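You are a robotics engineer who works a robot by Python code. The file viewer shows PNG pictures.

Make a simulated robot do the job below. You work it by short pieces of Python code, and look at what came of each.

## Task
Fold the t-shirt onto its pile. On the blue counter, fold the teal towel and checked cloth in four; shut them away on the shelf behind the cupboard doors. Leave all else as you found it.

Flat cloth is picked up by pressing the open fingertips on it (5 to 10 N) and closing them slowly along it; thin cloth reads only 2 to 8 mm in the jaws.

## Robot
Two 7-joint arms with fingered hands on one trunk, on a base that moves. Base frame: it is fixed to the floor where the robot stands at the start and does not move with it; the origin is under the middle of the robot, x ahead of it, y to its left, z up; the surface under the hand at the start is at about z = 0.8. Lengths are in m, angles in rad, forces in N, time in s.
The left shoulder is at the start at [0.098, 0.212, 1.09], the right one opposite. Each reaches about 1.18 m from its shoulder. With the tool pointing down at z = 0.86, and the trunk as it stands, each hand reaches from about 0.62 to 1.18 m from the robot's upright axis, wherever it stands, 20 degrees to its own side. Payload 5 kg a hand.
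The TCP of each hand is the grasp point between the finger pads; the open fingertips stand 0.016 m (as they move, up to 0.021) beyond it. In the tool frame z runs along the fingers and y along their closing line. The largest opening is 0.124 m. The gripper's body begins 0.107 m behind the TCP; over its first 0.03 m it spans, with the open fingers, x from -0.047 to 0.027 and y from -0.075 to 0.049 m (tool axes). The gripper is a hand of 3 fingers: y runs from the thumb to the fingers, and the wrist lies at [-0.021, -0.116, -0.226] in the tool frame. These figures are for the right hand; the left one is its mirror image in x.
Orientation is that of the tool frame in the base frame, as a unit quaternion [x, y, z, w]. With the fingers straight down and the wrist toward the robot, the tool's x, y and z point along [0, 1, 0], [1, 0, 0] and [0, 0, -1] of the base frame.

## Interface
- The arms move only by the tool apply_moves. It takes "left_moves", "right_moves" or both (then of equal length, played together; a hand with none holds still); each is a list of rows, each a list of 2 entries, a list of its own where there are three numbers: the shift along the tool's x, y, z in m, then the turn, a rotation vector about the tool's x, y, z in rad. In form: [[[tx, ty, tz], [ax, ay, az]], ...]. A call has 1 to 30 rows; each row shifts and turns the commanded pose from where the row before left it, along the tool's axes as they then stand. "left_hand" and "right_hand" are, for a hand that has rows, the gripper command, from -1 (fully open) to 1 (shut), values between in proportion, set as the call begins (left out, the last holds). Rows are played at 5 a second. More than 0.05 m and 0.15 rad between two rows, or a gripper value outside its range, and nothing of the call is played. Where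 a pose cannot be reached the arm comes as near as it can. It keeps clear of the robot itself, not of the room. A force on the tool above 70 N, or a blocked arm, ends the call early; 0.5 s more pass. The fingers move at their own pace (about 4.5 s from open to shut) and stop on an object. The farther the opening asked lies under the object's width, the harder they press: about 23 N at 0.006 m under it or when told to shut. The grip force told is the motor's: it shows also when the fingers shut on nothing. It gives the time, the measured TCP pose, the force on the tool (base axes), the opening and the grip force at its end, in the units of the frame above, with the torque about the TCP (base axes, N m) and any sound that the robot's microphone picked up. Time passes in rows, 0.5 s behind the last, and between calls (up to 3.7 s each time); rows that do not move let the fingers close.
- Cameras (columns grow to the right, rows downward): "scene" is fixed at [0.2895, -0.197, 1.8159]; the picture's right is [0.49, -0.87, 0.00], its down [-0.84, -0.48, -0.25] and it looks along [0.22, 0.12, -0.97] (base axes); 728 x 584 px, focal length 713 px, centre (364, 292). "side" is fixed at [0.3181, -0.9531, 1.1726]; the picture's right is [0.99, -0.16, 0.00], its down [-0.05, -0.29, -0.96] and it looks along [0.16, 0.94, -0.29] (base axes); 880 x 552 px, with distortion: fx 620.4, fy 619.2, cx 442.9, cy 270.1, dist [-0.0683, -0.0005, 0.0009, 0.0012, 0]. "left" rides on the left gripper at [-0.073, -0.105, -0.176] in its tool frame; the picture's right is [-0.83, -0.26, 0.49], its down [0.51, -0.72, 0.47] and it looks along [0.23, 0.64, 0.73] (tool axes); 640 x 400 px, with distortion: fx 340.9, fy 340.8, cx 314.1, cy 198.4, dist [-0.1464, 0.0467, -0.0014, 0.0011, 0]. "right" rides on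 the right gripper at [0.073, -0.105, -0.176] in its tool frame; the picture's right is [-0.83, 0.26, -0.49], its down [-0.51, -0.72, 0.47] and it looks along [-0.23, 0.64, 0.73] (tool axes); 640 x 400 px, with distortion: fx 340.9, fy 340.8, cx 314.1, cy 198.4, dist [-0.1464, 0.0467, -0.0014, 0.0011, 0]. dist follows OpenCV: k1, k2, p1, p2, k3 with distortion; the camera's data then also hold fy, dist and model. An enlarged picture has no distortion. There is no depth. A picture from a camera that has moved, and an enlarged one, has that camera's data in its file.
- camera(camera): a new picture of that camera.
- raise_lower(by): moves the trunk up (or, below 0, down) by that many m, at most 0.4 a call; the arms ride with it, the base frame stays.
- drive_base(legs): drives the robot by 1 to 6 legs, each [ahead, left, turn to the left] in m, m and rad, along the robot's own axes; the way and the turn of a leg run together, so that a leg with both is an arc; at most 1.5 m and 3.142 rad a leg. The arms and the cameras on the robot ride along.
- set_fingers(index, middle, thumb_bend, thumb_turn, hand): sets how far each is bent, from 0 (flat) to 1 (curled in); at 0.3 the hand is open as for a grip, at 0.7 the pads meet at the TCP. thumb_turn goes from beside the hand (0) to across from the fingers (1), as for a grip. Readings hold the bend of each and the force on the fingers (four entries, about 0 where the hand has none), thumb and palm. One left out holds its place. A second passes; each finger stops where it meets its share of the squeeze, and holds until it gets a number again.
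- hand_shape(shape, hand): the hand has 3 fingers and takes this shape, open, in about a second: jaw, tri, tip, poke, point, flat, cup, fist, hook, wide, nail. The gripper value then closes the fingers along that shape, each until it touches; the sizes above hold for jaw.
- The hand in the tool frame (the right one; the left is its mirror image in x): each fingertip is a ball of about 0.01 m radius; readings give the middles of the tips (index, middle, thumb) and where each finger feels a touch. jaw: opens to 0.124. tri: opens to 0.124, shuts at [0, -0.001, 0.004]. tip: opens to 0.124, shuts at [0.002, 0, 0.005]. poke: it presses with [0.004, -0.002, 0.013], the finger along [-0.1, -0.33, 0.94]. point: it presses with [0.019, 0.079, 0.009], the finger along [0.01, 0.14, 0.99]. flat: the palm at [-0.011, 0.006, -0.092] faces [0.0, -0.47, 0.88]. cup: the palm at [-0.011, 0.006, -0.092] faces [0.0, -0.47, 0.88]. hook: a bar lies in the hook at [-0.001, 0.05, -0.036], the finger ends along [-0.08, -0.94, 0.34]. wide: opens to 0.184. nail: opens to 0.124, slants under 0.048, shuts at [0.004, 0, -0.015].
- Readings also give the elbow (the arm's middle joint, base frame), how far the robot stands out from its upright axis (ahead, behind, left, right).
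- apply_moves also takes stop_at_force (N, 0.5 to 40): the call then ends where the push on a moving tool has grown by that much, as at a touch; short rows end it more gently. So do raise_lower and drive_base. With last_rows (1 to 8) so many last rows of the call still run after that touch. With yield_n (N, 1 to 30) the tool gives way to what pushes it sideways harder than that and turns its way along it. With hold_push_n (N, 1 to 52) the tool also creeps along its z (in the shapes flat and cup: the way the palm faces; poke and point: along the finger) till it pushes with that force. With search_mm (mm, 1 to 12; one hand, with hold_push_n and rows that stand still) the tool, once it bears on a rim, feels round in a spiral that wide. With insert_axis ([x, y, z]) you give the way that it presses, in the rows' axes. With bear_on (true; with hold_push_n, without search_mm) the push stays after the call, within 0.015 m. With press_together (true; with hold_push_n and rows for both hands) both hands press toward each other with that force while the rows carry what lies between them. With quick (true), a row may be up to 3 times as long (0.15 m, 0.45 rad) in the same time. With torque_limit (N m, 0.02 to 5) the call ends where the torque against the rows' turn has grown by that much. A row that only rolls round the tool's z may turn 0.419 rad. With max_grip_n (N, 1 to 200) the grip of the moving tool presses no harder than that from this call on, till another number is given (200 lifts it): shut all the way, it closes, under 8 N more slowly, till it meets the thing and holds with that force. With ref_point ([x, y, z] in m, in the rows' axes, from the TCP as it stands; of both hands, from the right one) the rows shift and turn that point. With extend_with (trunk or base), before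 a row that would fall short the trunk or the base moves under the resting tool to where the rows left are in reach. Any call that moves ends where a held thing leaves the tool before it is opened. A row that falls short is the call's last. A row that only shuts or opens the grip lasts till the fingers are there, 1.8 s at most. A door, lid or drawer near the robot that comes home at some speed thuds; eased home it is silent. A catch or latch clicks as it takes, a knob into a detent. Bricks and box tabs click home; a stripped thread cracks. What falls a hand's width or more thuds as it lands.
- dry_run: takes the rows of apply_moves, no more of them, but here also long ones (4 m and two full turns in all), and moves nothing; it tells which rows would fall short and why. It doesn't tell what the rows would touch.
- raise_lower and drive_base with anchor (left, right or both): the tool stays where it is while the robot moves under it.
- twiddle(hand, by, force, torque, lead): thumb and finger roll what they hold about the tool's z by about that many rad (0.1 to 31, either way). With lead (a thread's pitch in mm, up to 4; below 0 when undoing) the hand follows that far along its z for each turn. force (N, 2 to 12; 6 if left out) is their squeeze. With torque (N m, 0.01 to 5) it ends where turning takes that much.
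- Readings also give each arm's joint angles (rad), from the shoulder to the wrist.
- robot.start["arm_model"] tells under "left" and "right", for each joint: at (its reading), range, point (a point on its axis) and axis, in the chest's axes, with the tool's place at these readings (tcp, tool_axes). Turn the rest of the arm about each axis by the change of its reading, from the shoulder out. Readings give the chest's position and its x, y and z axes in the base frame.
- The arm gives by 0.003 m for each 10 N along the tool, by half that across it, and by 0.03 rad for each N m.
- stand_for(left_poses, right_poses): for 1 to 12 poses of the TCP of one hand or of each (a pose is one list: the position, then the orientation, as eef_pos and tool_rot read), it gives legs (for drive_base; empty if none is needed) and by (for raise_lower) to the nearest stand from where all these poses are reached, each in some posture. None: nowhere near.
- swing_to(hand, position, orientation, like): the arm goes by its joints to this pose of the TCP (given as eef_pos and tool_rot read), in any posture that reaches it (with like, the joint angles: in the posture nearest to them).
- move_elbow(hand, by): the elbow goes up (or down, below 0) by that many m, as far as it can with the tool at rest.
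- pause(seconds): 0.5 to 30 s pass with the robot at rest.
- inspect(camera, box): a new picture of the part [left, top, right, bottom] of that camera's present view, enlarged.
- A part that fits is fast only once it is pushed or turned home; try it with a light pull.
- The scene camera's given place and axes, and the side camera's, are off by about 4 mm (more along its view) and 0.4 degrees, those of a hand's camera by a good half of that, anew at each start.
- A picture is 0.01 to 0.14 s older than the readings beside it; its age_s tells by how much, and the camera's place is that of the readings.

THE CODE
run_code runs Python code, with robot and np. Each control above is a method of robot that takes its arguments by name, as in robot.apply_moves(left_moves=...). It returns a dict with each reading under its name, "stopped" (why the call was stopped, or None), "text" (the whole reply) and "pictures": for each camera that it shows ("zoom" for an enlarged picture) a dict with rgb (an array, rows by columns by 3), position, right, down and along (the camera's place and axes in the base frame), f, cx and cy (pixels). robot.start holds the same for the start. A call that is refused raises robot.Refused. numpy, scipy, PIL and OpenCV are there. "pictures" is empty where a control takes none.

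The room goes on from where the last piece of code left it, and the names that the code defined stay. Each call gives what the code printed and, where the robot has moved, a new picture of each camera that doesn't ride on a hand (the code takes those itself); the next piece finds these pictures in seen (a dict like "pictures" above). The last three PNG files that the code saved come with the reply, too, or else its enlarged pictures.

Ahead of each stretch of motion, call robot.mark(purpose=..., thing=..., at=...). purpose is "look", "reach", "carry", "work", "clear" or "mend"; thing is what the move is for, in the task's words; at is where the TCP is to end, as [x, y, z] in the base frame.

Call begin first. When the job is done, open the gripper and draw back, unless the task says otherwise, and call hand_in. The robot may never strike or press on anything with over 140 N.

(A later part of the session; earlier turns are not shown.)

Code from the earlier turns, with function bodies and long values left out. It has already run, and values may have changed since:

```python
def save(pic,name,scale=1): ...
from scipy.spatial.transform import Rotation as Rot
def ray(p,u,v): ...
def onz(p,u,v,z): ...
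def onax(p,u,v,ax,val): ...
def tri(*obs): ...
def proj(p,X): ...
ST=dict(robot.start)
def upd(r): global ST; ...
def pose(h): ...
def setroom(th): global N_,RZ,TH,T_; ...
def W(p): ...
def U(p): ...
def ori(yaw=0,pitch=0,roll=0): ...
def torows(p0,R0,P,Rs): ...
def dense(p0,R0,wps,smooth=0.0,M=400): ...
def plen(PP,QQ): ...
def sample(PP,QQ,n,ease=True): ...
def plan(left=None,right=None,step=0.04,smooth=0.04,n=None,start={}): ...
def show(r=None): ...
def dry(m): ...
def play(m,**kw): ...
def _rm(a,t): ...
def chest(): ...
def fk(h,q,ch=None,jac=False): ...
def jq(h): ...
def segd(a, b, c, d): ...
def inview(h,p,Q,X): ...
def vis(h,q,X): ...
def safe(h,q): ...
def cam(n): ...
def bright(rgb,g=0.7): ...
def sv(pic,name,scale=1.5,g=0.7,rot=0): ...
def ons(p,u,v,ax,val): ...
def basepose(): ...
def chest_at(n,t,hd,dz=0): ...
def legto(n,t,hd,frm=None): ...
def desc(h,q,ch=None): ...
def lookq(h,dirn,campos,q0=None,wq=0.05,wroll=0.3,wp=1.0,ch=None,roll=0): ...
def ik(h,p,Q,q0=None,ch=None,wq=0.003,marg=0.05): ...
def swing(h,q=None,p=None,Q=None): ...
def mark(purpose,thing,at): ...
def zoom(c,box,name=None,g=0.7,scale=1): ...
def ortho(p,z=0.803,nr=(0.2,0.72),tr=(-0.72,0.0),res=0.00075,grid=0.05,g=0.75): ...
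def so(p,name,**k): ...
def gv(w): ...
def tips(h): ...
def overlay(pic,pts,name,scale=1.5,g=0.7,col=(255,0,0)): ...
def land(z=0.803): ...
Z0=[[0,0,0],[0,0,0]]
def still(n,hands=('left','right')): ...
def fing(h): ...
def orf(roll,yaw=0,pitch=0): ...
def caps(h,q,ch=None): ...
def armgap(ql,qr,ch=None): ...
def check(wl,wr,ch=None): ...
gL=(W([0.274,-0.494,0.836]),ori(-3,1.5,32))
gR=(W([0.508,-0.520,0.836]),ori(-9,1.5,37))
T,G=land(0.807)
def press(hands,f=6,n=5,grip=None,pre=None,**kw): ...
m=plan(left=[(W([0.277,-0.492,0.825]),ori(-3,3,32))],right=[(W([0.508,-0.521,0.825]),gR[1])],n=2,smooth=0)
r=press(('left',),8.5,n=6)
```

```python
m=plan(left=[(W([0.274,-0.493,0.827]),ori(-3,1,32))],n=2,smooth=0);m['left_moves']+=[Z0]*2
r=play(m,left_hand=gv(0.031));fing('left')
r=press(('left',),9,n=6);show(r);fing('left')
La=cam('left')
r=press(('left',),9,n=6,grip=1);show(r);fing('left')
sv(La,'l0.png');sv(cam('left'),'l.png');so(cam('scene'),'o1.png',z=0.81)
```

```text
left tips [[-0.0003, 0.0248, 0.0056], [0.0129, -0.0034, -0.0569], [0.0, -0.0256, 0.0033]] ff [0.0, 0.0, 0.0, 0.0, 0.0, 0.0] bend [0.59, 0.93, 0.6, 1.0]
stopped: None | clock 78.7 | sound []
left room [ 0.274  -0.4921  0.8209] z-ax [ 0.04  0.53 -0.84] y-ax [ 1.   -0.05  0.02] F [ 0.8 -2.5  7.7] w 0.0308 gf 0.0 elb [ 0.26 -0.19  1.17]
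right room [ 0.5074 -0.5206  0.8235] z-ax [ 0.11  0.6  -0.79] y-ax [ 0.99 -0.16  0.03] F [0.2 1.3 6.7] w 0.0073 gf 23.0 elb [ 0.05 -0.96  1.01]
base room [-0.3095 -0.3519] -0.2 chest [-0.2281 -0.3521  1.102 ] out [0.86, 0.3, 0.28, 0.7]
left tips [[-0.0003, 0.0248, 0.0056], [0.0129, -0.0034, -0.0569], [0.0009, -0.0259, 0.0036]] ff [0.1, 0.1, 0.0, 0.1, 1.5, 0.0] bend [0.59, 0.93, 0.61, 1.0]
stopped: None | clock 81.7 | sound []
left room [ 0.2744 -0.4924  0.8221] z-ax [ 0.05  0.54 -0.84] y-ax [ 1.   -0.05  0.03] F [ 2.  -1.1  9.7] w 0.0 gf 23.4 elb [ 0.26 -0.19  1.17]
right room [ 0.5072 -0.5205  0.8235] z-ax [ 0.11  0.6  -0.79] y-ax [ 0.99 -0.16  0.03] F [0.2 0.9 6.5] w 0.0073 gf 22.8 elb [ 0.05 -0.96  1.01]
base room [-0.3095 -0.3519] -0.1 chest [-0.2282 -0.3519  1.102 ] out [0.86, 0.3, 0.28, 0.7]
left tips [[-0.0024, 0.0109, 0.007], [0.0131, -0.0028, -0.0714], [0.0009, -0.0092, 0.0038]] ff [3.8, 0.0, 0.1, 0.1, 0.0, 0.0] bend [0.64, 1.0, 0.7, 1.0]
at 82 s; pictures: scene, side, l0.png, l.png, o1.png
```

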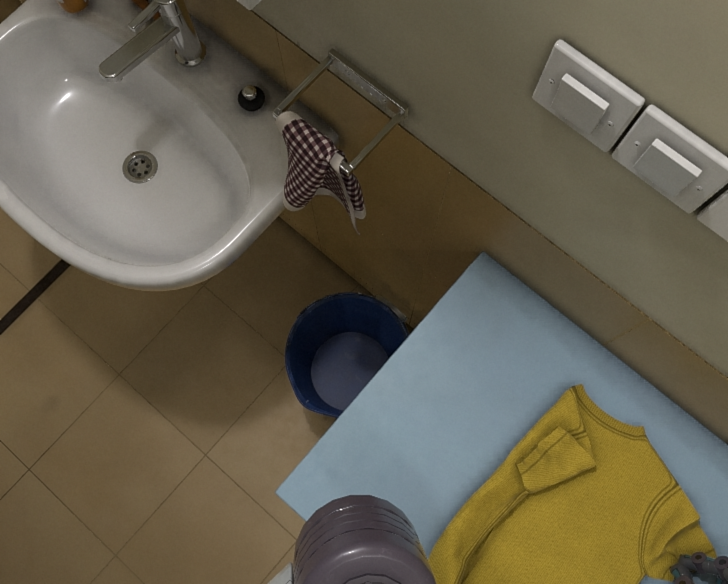

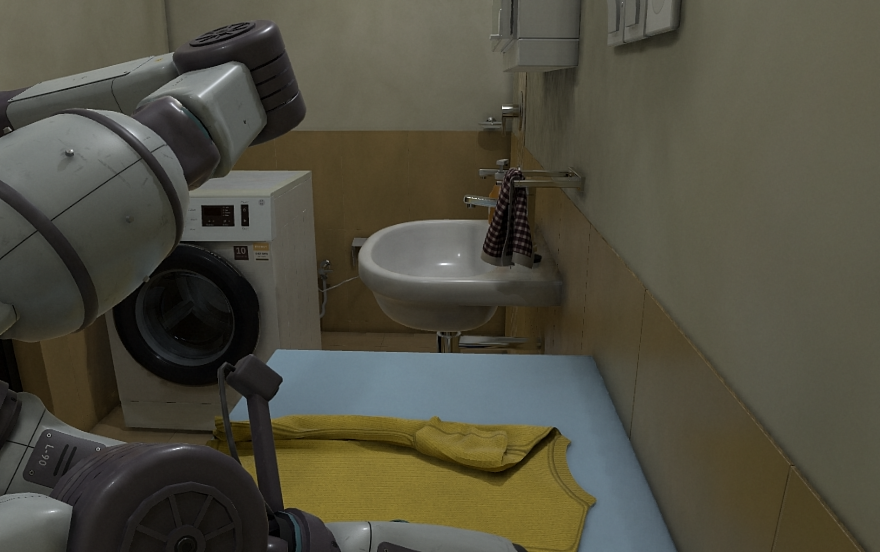

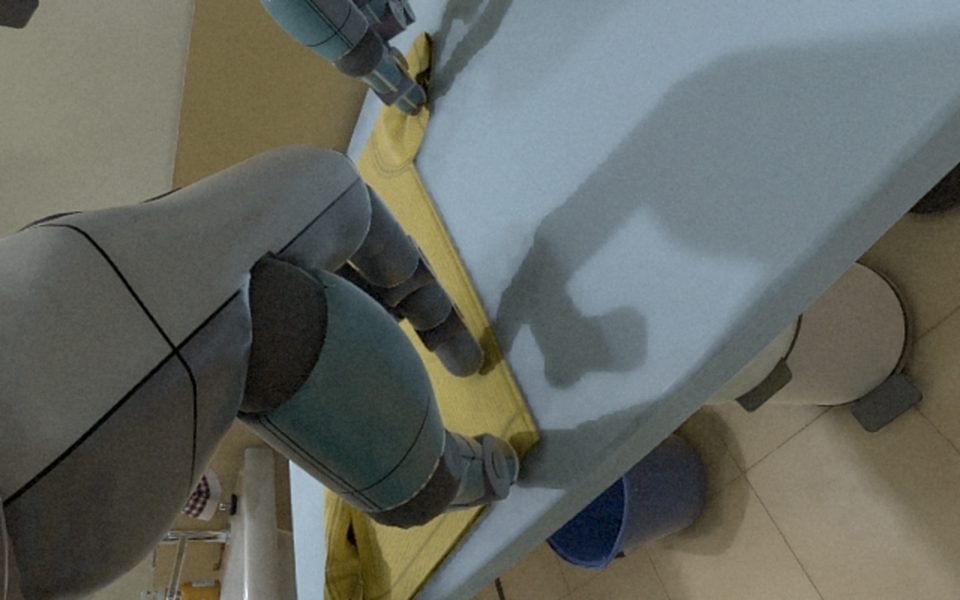

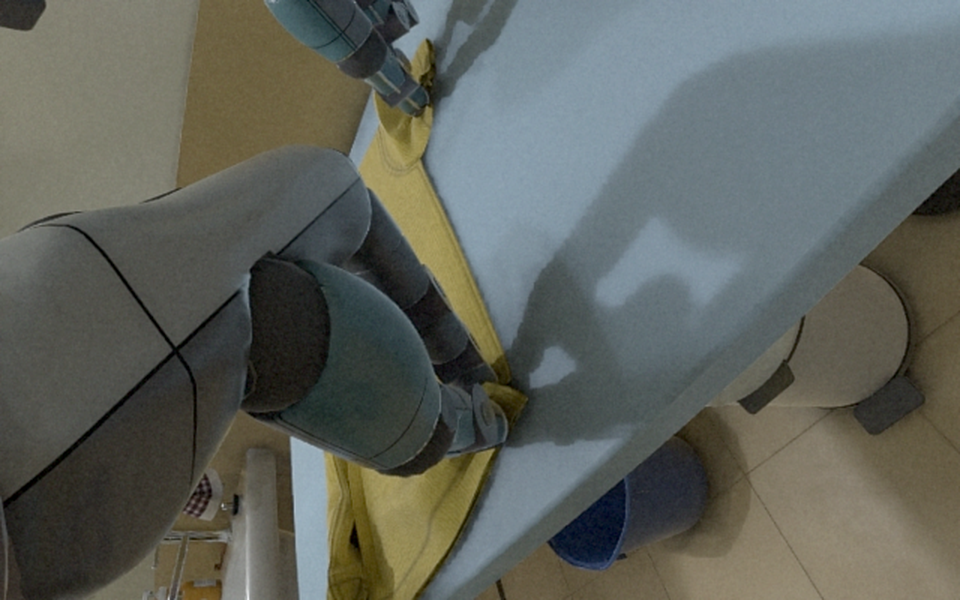

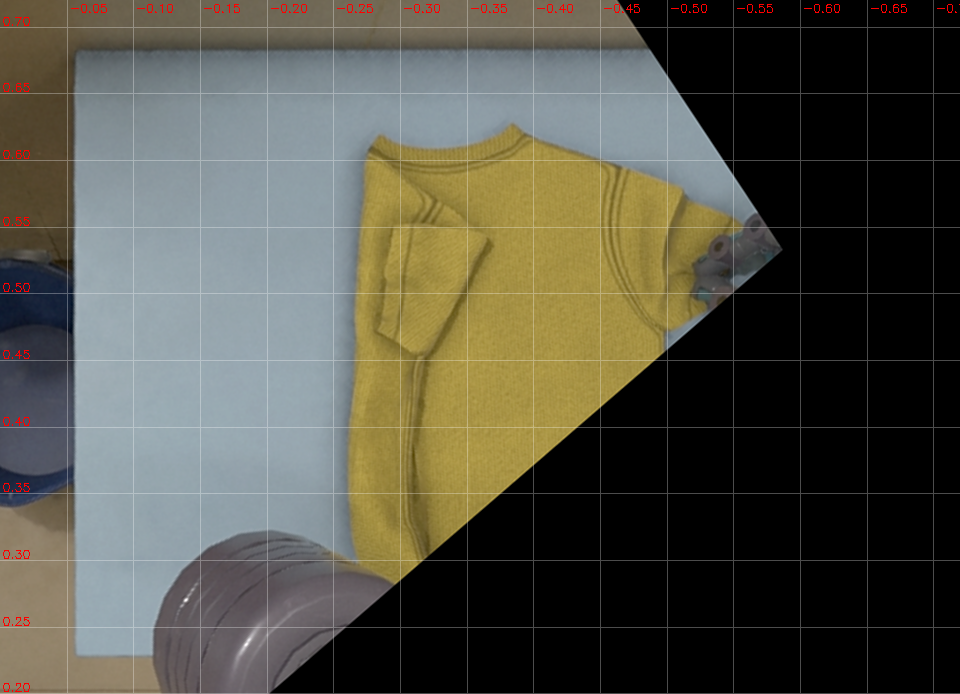

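```python
def arcw(h,axis_t,end_t,end_z,top_z,n_end,R_end,K=8):
    p,Q=pose(h);u=U(p);w=[];rv=(R_end*Q.inv()).as_rotvec()
    for k in range(1,K+1):
        s=k/K;a=np.pi*s
        t=u[1]+(end_t-u[1])*(1-np.cos(a))/2*0.8+(end_t-u[1])*s*0.2
        z0=u[2]+(end_z-u[2])*s
        z=z0+(top_z-(u[2]+end_z)/2)*np.sin(a)
        w.append((W([u[0]+(n_end-u[0])*min(1,s*1.5),t,z]),Rot.from_rotvec(rv*s)*Q))
    return w
wl=arcw('left',-0.422,-0.370,0.833,0.879,0.268,orf(-70,0));wr=arcw('right',-0.407,-0.307,0.85,0.928,0.497,orf(-60,-8))
check(wl[3::4],wr[3::4])
m=plan(left=wl,right=wr,n=20,smooth=0.01);d=dry(m)
if 'short' not in d['text']:
    mark('work','t-shirt',wr[-1][0])
    r=play(m);show(r)
    sv(cam('left'),'l.png');sv(cam('right'),'r.png');so(cam('scene'),'o1.png',z=0.81)
```

```text
err 0.0 0.0 (np.float64(0.082), 'cam', 'bulge')
 q [ 2.24  0.61 -1.63  2.37  0.84 -1.39  1.94] tcp [ 0.27 -0.43  0.88] cam [ 0.16 -0.44  1.07] along [ 0.66 -0.03 -0.75] right [-0.27 -0.94 -0.2 ] elb [0.2 0.1 1.1] wr [ 0.15 -0.34  1.08]
 q [ 2.32  0.56 -1.61  1.85  0.92 -1.62  1.35] tcp [ 0.5  -0.41  0.93] cam [ 0.4  -0.29  1.08] along [ 0.64 -0.46 -0.61] right [ 0.1  -0.74  0.66] elb [ 0.21 -0.79  1.14] wr [ 0.37 -0.37  1.14]
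err 0.0 0.0 (np.float64(0.066), 'palm', 'bulge')
 q [ 1.41  1.05 -1.25  2.37  0.16 -0.45  2.29] tcp [ 0.27 -0.37  0.83] cam [ 0.16 -0.23  0.96] along [ 0.64 -0.61 -0.47] right [-0.26 -0.74  0.61] elb [-0.02  0.26  0.91] wr [ 0.15 -0.15  0.89]
 q [ 2.37 -0.08 -2.07  1.39  0.93 -1.96  1.14] tcp [ 0.5  -0.31  0.85] cam [ 0.4  -0.11  0.86] along [ 0.6  -0.79 -0.09] right [ 0.14 -0.    0.99] elb [ 0.26 -0.5   1.16] wr [ 0.38 -0.11  0.97]
every row is in reach
left fingertips at the last pose, as now bent (base frame): [[0.199, -0.425, 0.831], [0.201, -0.345, 0.842], [0.18, -0.417, 0.829]]
right fingertips at the last pose, as now bent (base frame): [[0.433, -0.402, 0.842], [0.433, -0.344, 0.891], [0.421, -0.398, 0.844]]
stopped: stopped in row 4 (right hand): the held thing left the tool; the commanded pose is now the measured one | clock 83.0 | sound []
left room [ 0.2725 -0.4833  0.8447] z-ax [ 0.03  0.29 -0.96] y-ax [ 1.   -0.04  0.02] F [ 0.9 -1.   1.3] w 0.0 gf 10.3 elb [ 0.26 -0.11  1.2 ]
right room [ 0.5049 -0.5043  0.8655] z-ax [ 0.11  0.37 -0.92] y-ax [ 0.99 -0.16  0.05] F [ 0.1 -0.3  0.8] w 0.0 gf 19.1 elb [ 0.09 -0.94  1.04]
base room [-0.3096 -0.352 ] -0.2 chest [-0.2277 -0.3534  1.1024] out [0.86, 0.3, 0.32, 0.67]
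at 84 s; pictures: scene, side, l.png, r.png, o1.png
```

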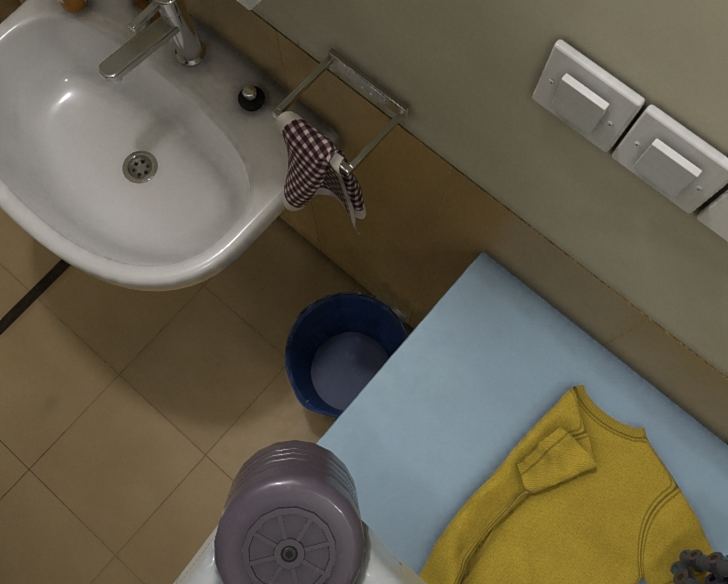

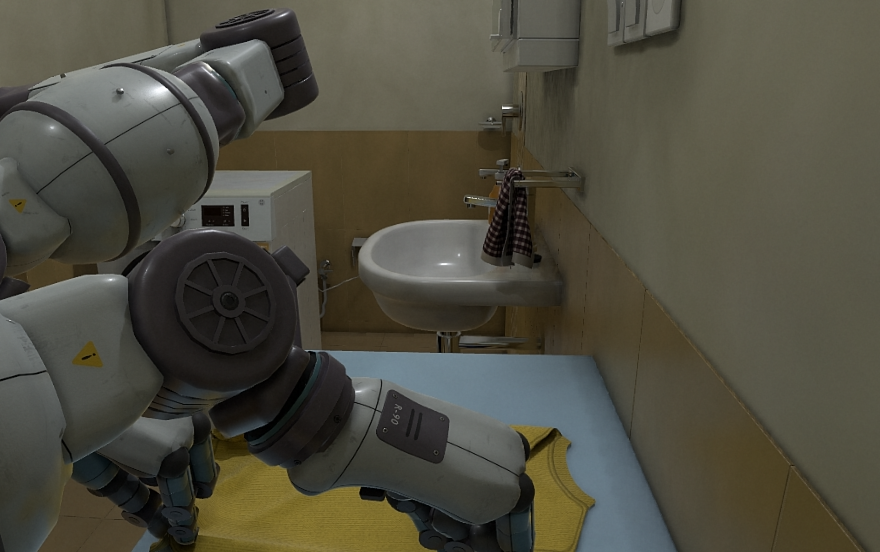

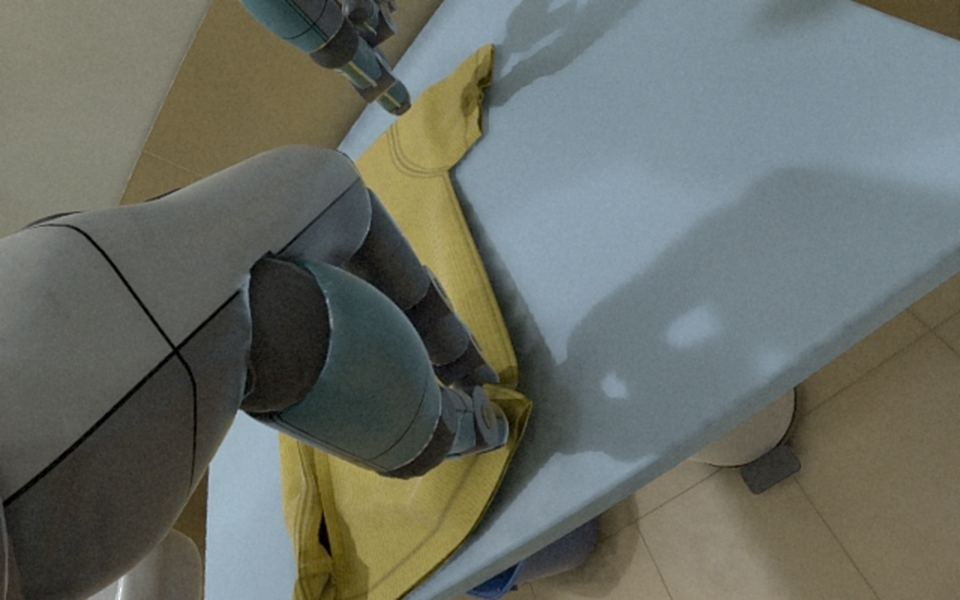

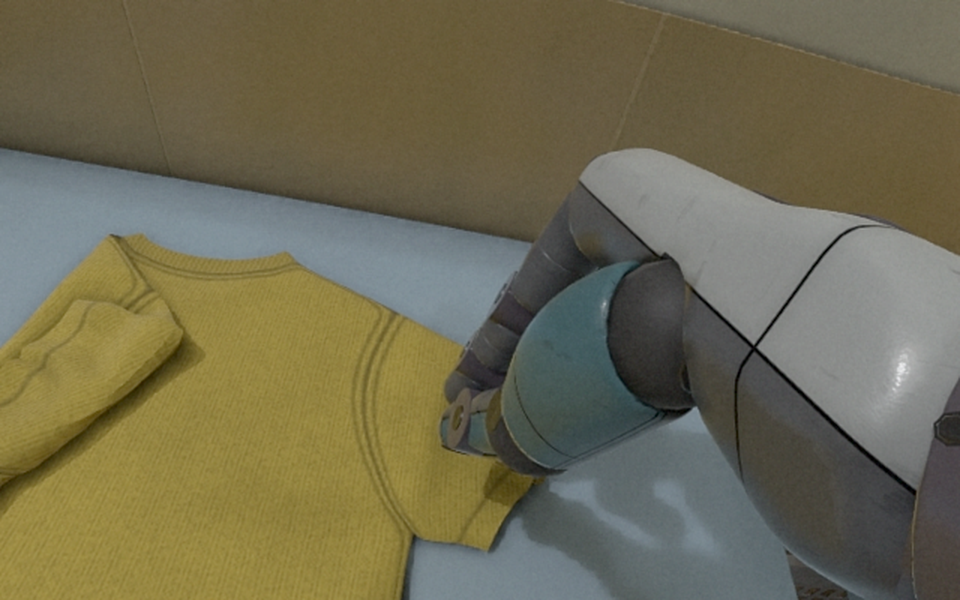

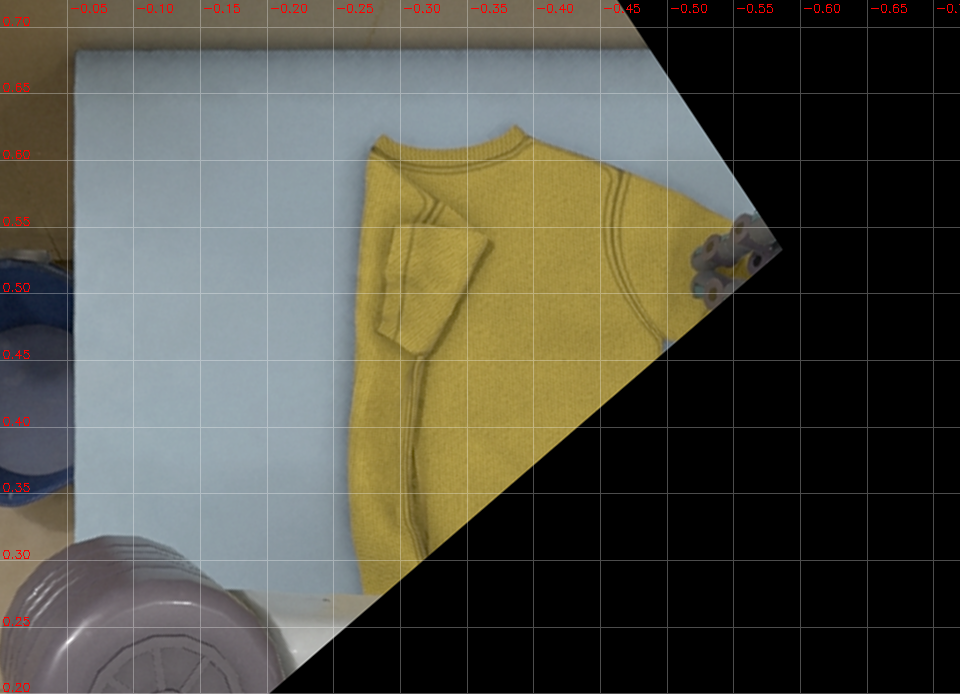

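```python
Rc=cam('right');Lc=cam('left')
for nm,u,v in[('armR',412,537),('cuf1',490,550),('cufmid',541,478),('neckR',289,252)]: print(nm,ons(Rc,u/1.5,v/1.5,2,0.807))
for nm,u,v in[('armR',450,170),('cuf1',482,135),('cuf2',493,44)]: print(nm,ons(Lc,u/1.5,v/1.5,2,0.807))
so(Rc,'o1.png',z=0.807);fing('right')
```

```text
armR [ 0.4633 -0.4863  0.807 ]
cuf1 [ 0.4628 -0.5228  0.807 ]
cufmid [ 0.5023 -0.5461  0.807 ]
neckR [ 0.63   -0.3727  0.807 ]
armR [ 0.4692 -0.4992  0.807 ]
cuf1 [ 0.4669 -0.5333  0.807 ]
cuf2 [ 0.542  -0.5793  0.807 ]
right tips [[0.0038, 0.0066, 0.0061], [-0.0126, -0.0044, -0.0569], [0.0002, -0.0092, 0.0041]] ff [0.1, 0.0, 0.0, 0.0, 0.0, 0.0] bend [0.67, 0.93, 0.7, 1.0]
at 86 s; pictures: o1.png
```

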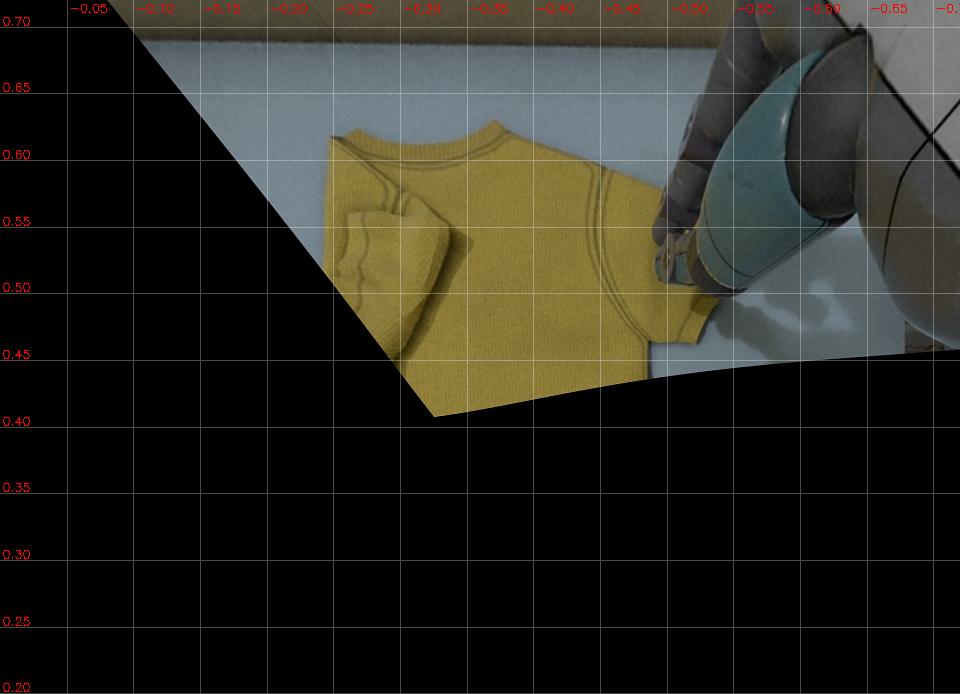

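```python
def pinch(h,f=5.0,maxease=3):
    F0=U(ST[h+'_ft_force'])[2]
    r=press((h,),f+max(F0,0)*0.8,n=5);print(' touch',U(pose(h)[0]),U(ST[h+'_ft_force']),ST[h+'_grip_width'])
    r=press((h,),f+max(F0,0)*0.8,n=6,grip=1);print(' shut',U(pose(h)[0]),U(ST[h+'_ft_force']),ST[h+'_grip_width'],r['stopped']);fing(h)
    return r
mark('mend','t-shirt',W([0.502,-0.538,0.822]))
m=plan(right=[(W([0.503,-0.535,0.85]),ori(-12,1,30)),(W([0.502,-0.537,0.829]),ori(-12,1,30))],n=8,smooth=0.01)
r=play(m,right_hand=gv(0.03));show(r)
T,G=land(0.807);overlay(cam('right'),np.r_[T[[3,5]],G[[3,5]]],'r0.png')
r=pinch('right',5)
sv(cam('left'),'l.png');sv(cam('right'),'r.png')
```

```text
stopped: None | clock 87.7 | sound []
left room [ 0.2727 -0.482   0.8447] z-ax [ 0.03  0.29 -0.96] y-ax [ 1.   -0.04  0.02] F [ 0.8 -1.   1.5] w 0.0 gf 10.4 elb [ 0.26 -0.11  1.2 ]
right room [ 0.5022 -0.5357  0.8296] z-ax [ 0.12  0.48 -0.87] y-ax [ 0.98 -0.21  0.01] F [ 0.1 -0.3  1.2] w 0.0309 gf 0.0 elb [ 0.05 -0.96  1.02]
base room [-0.3095 -0.3519] -0.1 chest [-0.2274 -0.3525  1.1024] out [0.86, 0.3, 0.32, 0.69]
 touch [ 0.5021 -0.5358  0.825 ] [ 0.5694 -0.2929  3.7   ] 0.0265
 shut [ 0.5021 -0.536   0.8249] [ 0.1971 -0.4703  7.    ] 0.0 None
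right tips [[0.003, 0.0068, 0.0059], [-0.0125, -0.0031, -0.0709], [0.0016, -0.0107, 0.0039]] ff [0.1, 0.1, 0.0, 0.0, 3.7, 0.0] bend [0.68, 1.0, 0.7, 1.0]
at 92 s; pictures: scene, side, r0.png, l.png, r.png
```

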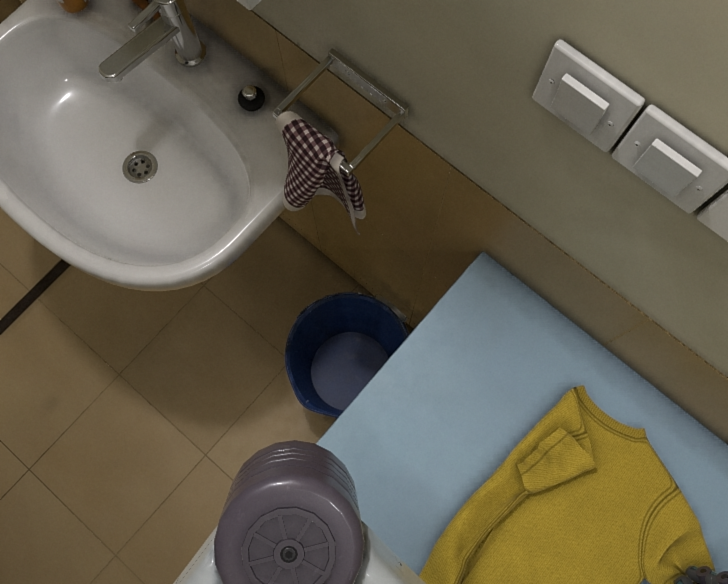

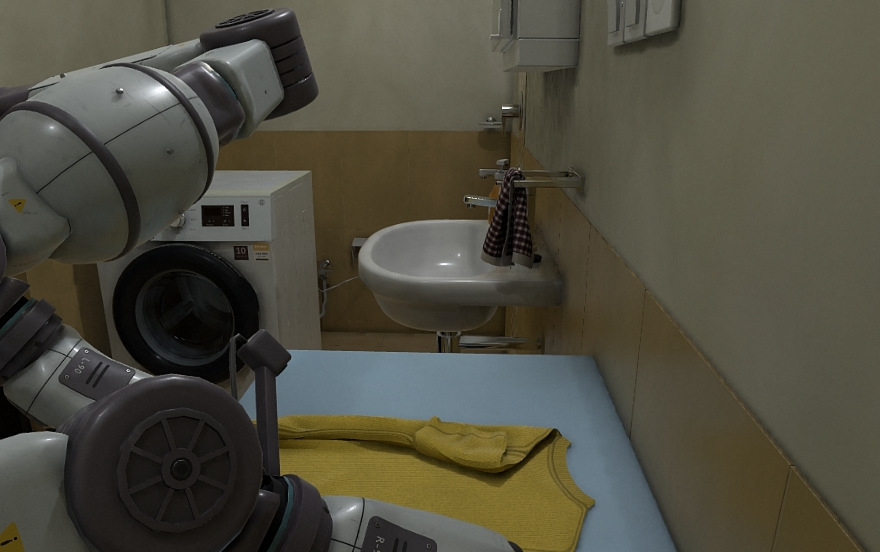

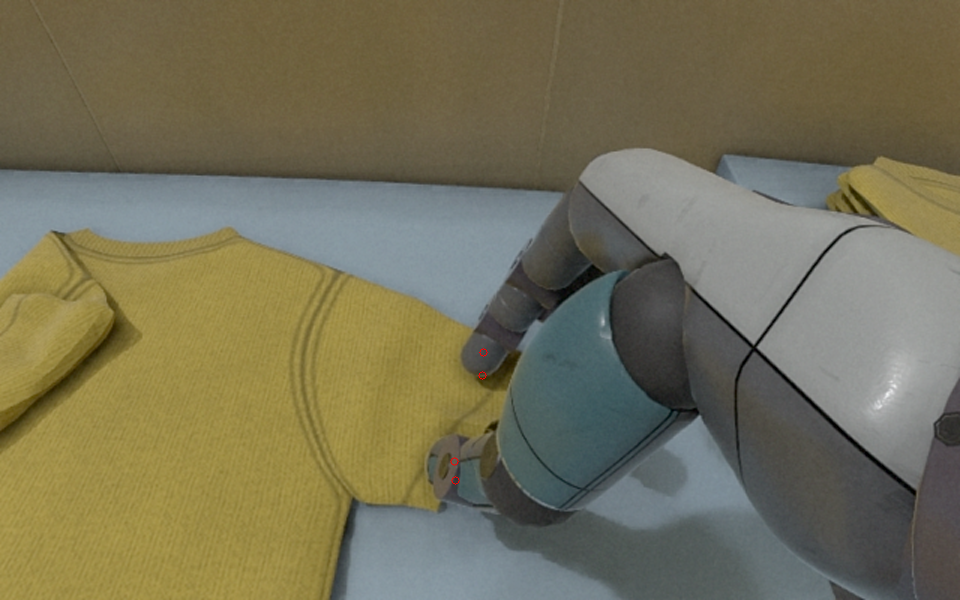

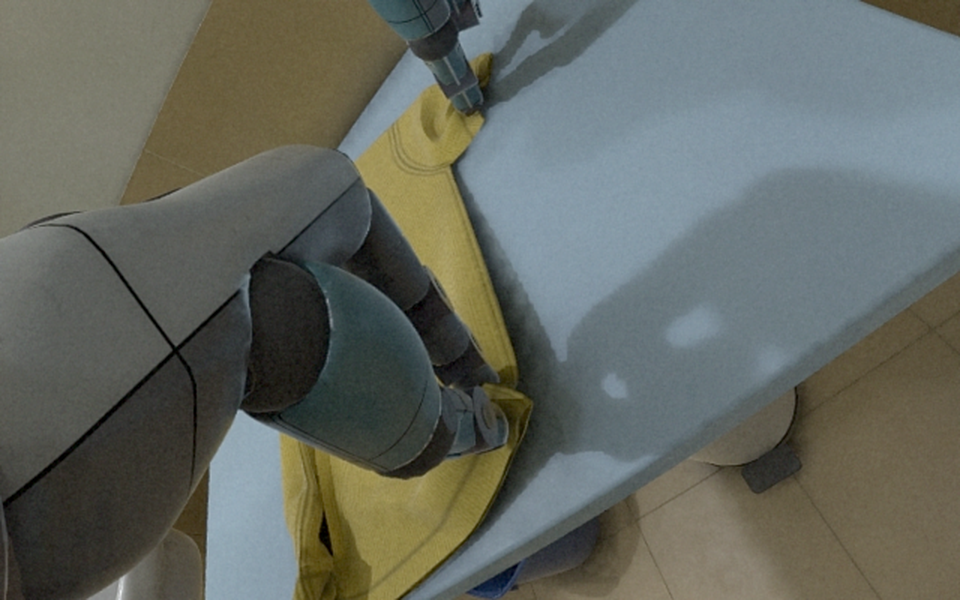

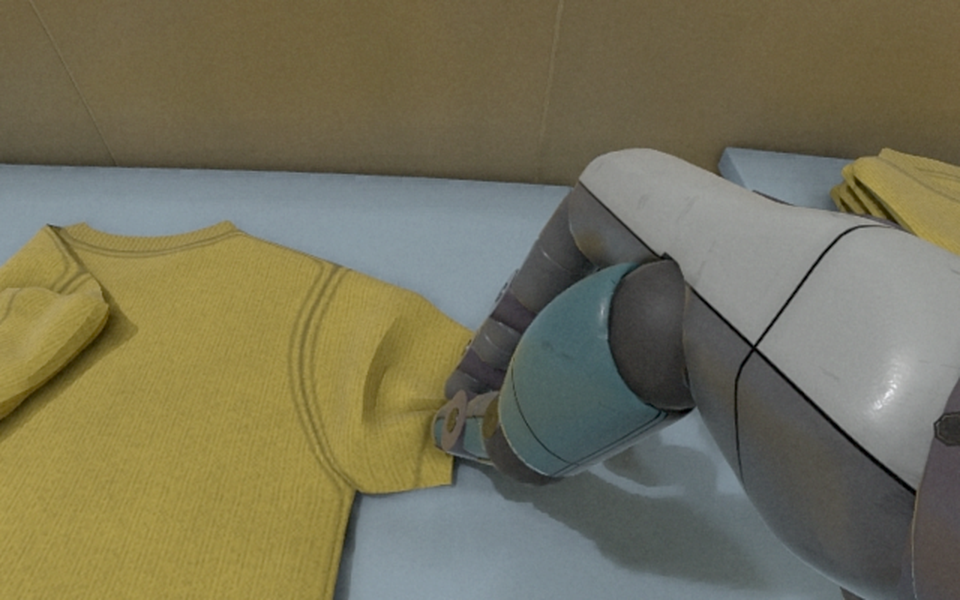

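```python
wl=arcw('left',-0.422,-0.370,0.833,0.878,0.268,orf(-70,0));wr=arcw('right',-0.407,-0.307,0.85,0.928,0.497,orf(-60,-8))
m=plan(left=wl,right=wr,n=20,smooth=0.01);d=dry(m)
if 'short' not in d['text']:
    mark('work','t-shirt',wr[-1][0])
    r=play(m);show(r)
    sv(cam('left'),'l.png');sv(cam('right'),'r.png');so(cam('scene'),'o1.png',z=0.81)
```

```text
every row is in reach
left fingertips at the last pose, as now bent (base frame): [[0.198, -0.426, 0.834], [0.2, -0.346, 0.845], [0.179, -0.418, 0.831]]
right fingertips at the last pose, as now bent (base frame): [[0.433, -0.405, 0.843], [0.433, -0.345, 0.894], [0.416, -0.399, 0.842]]
stopped: None | clock 96.8 | sound []
left room [ 0.2682 -0.3699  0.833 ] z-ax [ 0.01 -0.94 -0.34] y-ax [1. 0. 0.] F [-1.4  0.3 -0.8] w 0.0 gf 10.2 elb [0.   0.26 0.94]
right room [ 0.4969 -0.3068  0.8477] z-ax [ 0.01 -0.86 -0.5 ] y-ax [ 0.99 -0.06  0.12] F [3.2 3.  0.5] w 0.0 gf 10.9 elb [ 0.26 -0.51  1.13]
base room [-0.3095 -0.3519] -0.2 chest [-0.2274 -0.3525  1.1021] out [0.86, 0.3, 0.69, 0.28]
at 97 s; pictures: scene, side, l.png, r.png, o1.png
```

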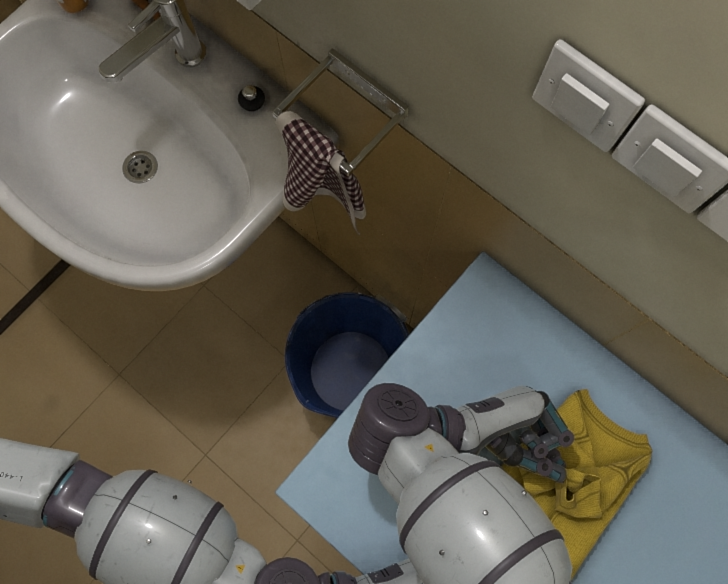

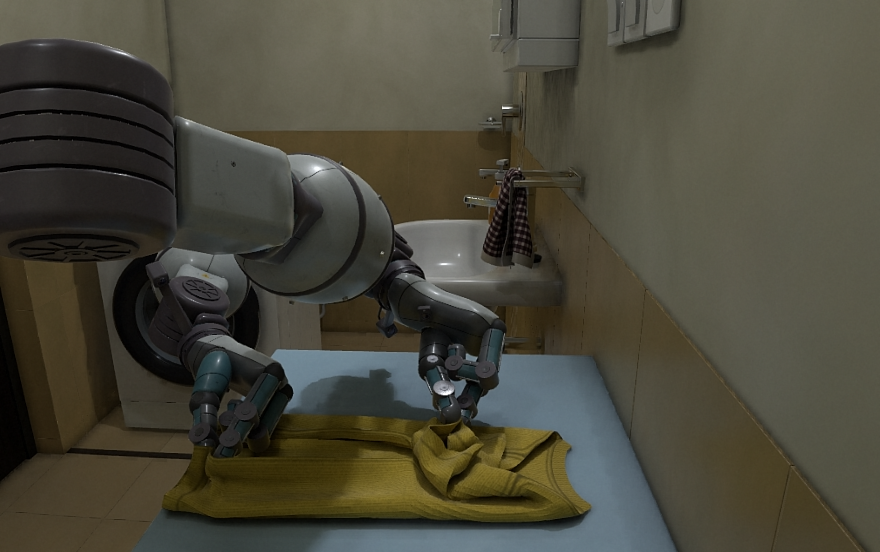

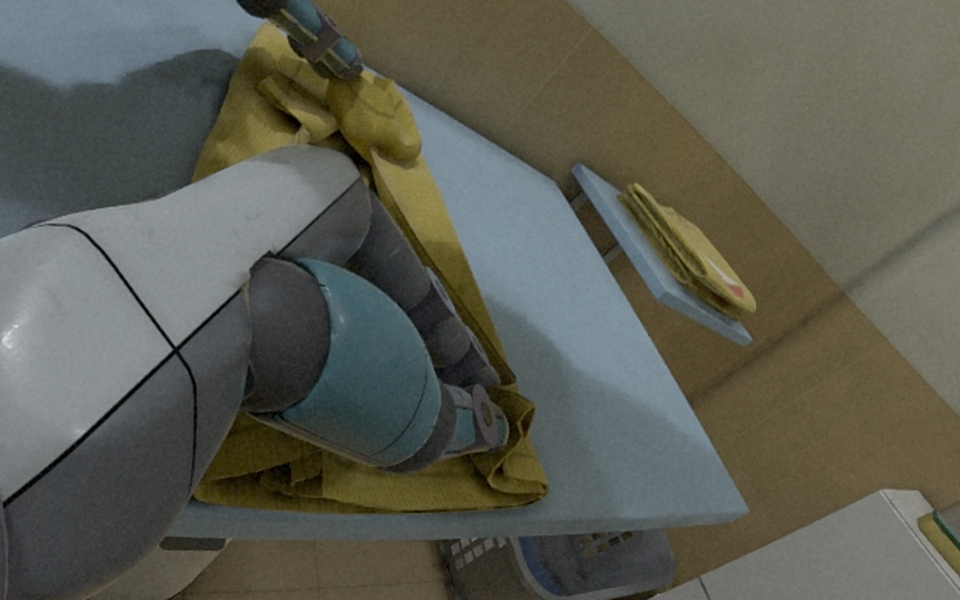

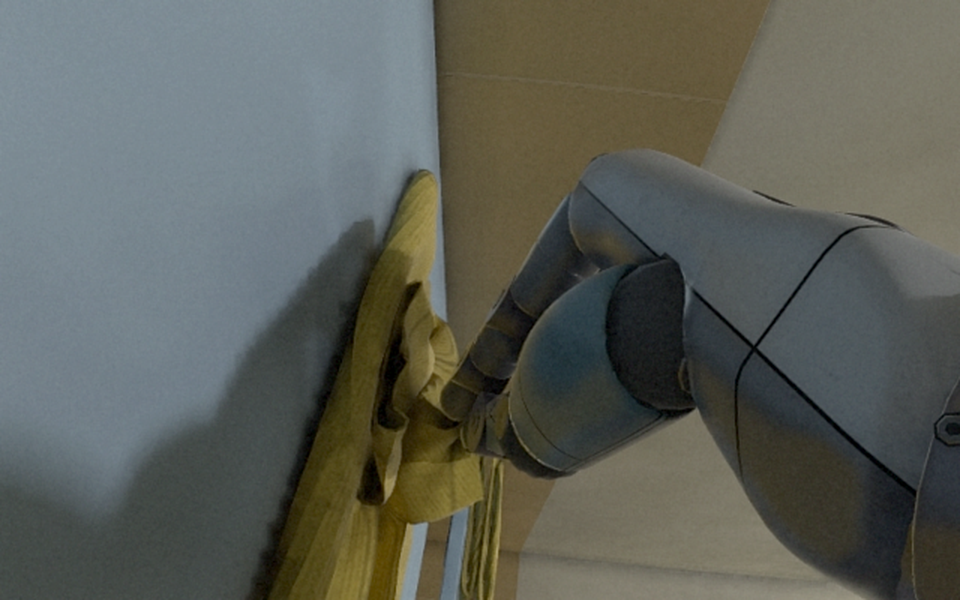

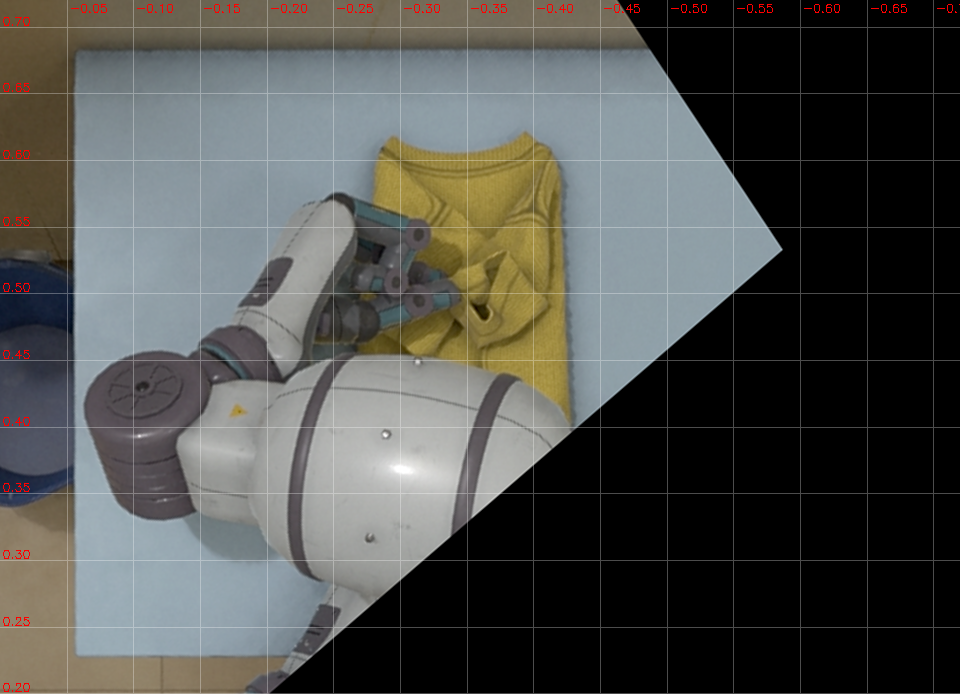

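```python
mark('clear','t-shirt',W([0.50,-0.49,0.95]))
m=plan(left=[(W([0.268,-0.360,0.836]),orf(-70,0))],right=[(W([0.497,-0.299,0.851]),orf(-60,-8))],n=4,smooth=0)
r=play(m,left_hand=gv(0.03),right_hand=gv(0.03))
wl=[(W([0.27,-0.33,0.875]),orf(-60,0)),(W([0.30,-0.25,0.93]),orf(-35,-15)),(W([0.50,-0.17,0.95]),ori(-70,12,0))]
wr=[(W([0.497,-0.29,0.91]),orf(-45,-5)),(W([0.50,-0.42,0.97]),orf(-5,15)),(W([0.51,-0.52,0.96]),ori(70,12,0))]
m=plan(left=wl,right=wr,step=0.04);d=dry(m)
def simgap(m,ch=None):
    q={h:jq(h) for h in('left','right')};P={h:pose(h) for h in q};out=[]
    for i in range(len(next(iter(m.values())))):
        for h in q:
            if h+'_moves' in m:
                t,a=m[h+'_moves'][i];p,Q=P[h];P[h]=(p+Q.apply(t),Q*Rot.from_rotvec(a));q[h],e=ik(h,*P[h],q[h],ch)
        out.append(armgap(q['left'],q['right'],ch))
    return min(out),int(np.argmin([o[0] for o in out])),q
print(simgap(m))
```

```text
every row is in reach
left fingertips at the last pose, as now bent (base frame): [[0.458, -0.291, 0.95], [0.466, -0.248, 1.004], [0.452, -0.241, 0.94]]
right fingertips at the last pose, as now bent (base frame): [[0.409, -0.588, 0.96], [0.399, -0.631, 1.015], [0.384, -0.632, 0.95]]
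((np.float64(0.046), 'palm', 'cam'), 5, {'left': array([ 2.27  ,  0.9528, -1.5549,  1.6073,  2.1382, -0.942 , -0.7211]), 'right': array([ 2.0954,  0.8975, -1.2812,  1.5802,  1.9815, -1.0575, -0.6336])})
at 98 s; pictures: scene, side
```

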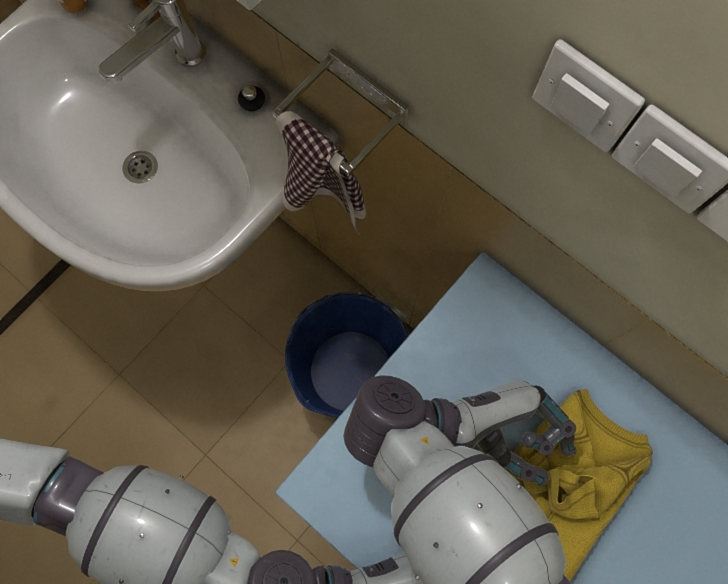

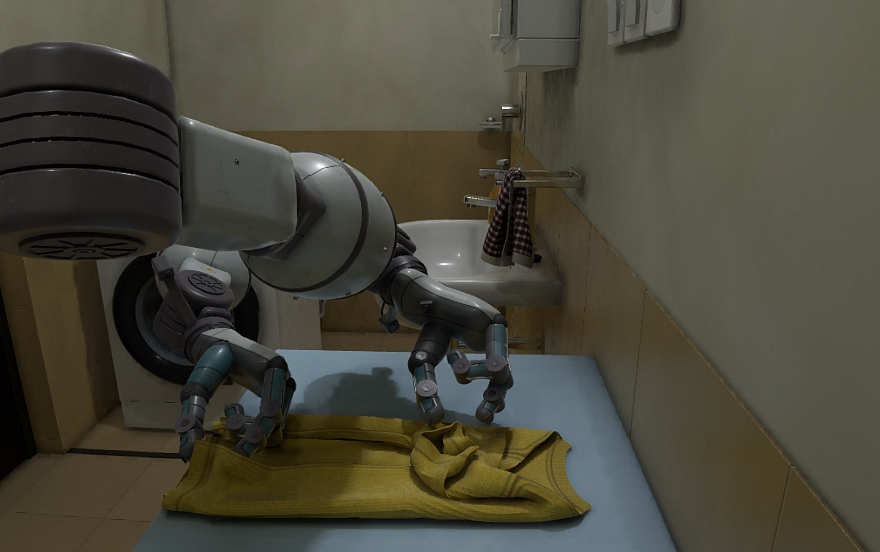

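```python
r=play(m);show(r)
so(cam('scene'),'o1.png',z=0.815);sv(cam('left'),'l.png');sv(cam('right'),'r.png')
```

```text
stopped: None | clock 102.4 | sound []
left room [ 0.4992 -0.1697  0.9493] z-ax [ 0.07 -0.2  -0.98] y-ax [ 0.33 -0.92  0.22] F [-0.1  0.6 -0.1] w 0.0302 gf 0.0 elb [0.09 0.23 1.14]
right room [ 0.51   -0.5194  0.96  ] z-ax [ 0.08  0.2  -0.98] y-ax [0.34 0.92 0.22] F [ 0.1 -0.1  0.7] w 0.03 gf 0.1 elb [ 0.11 -0.92  1.07]
base room [-0.3096 -0.352 ] -0.1 chest [-0.2276 -0.3526  1.1016] out [0.86, 0.3, 0.66, 0.66]
at 102 s; pictures: scene, side, o1.png, l.png, r.png
```

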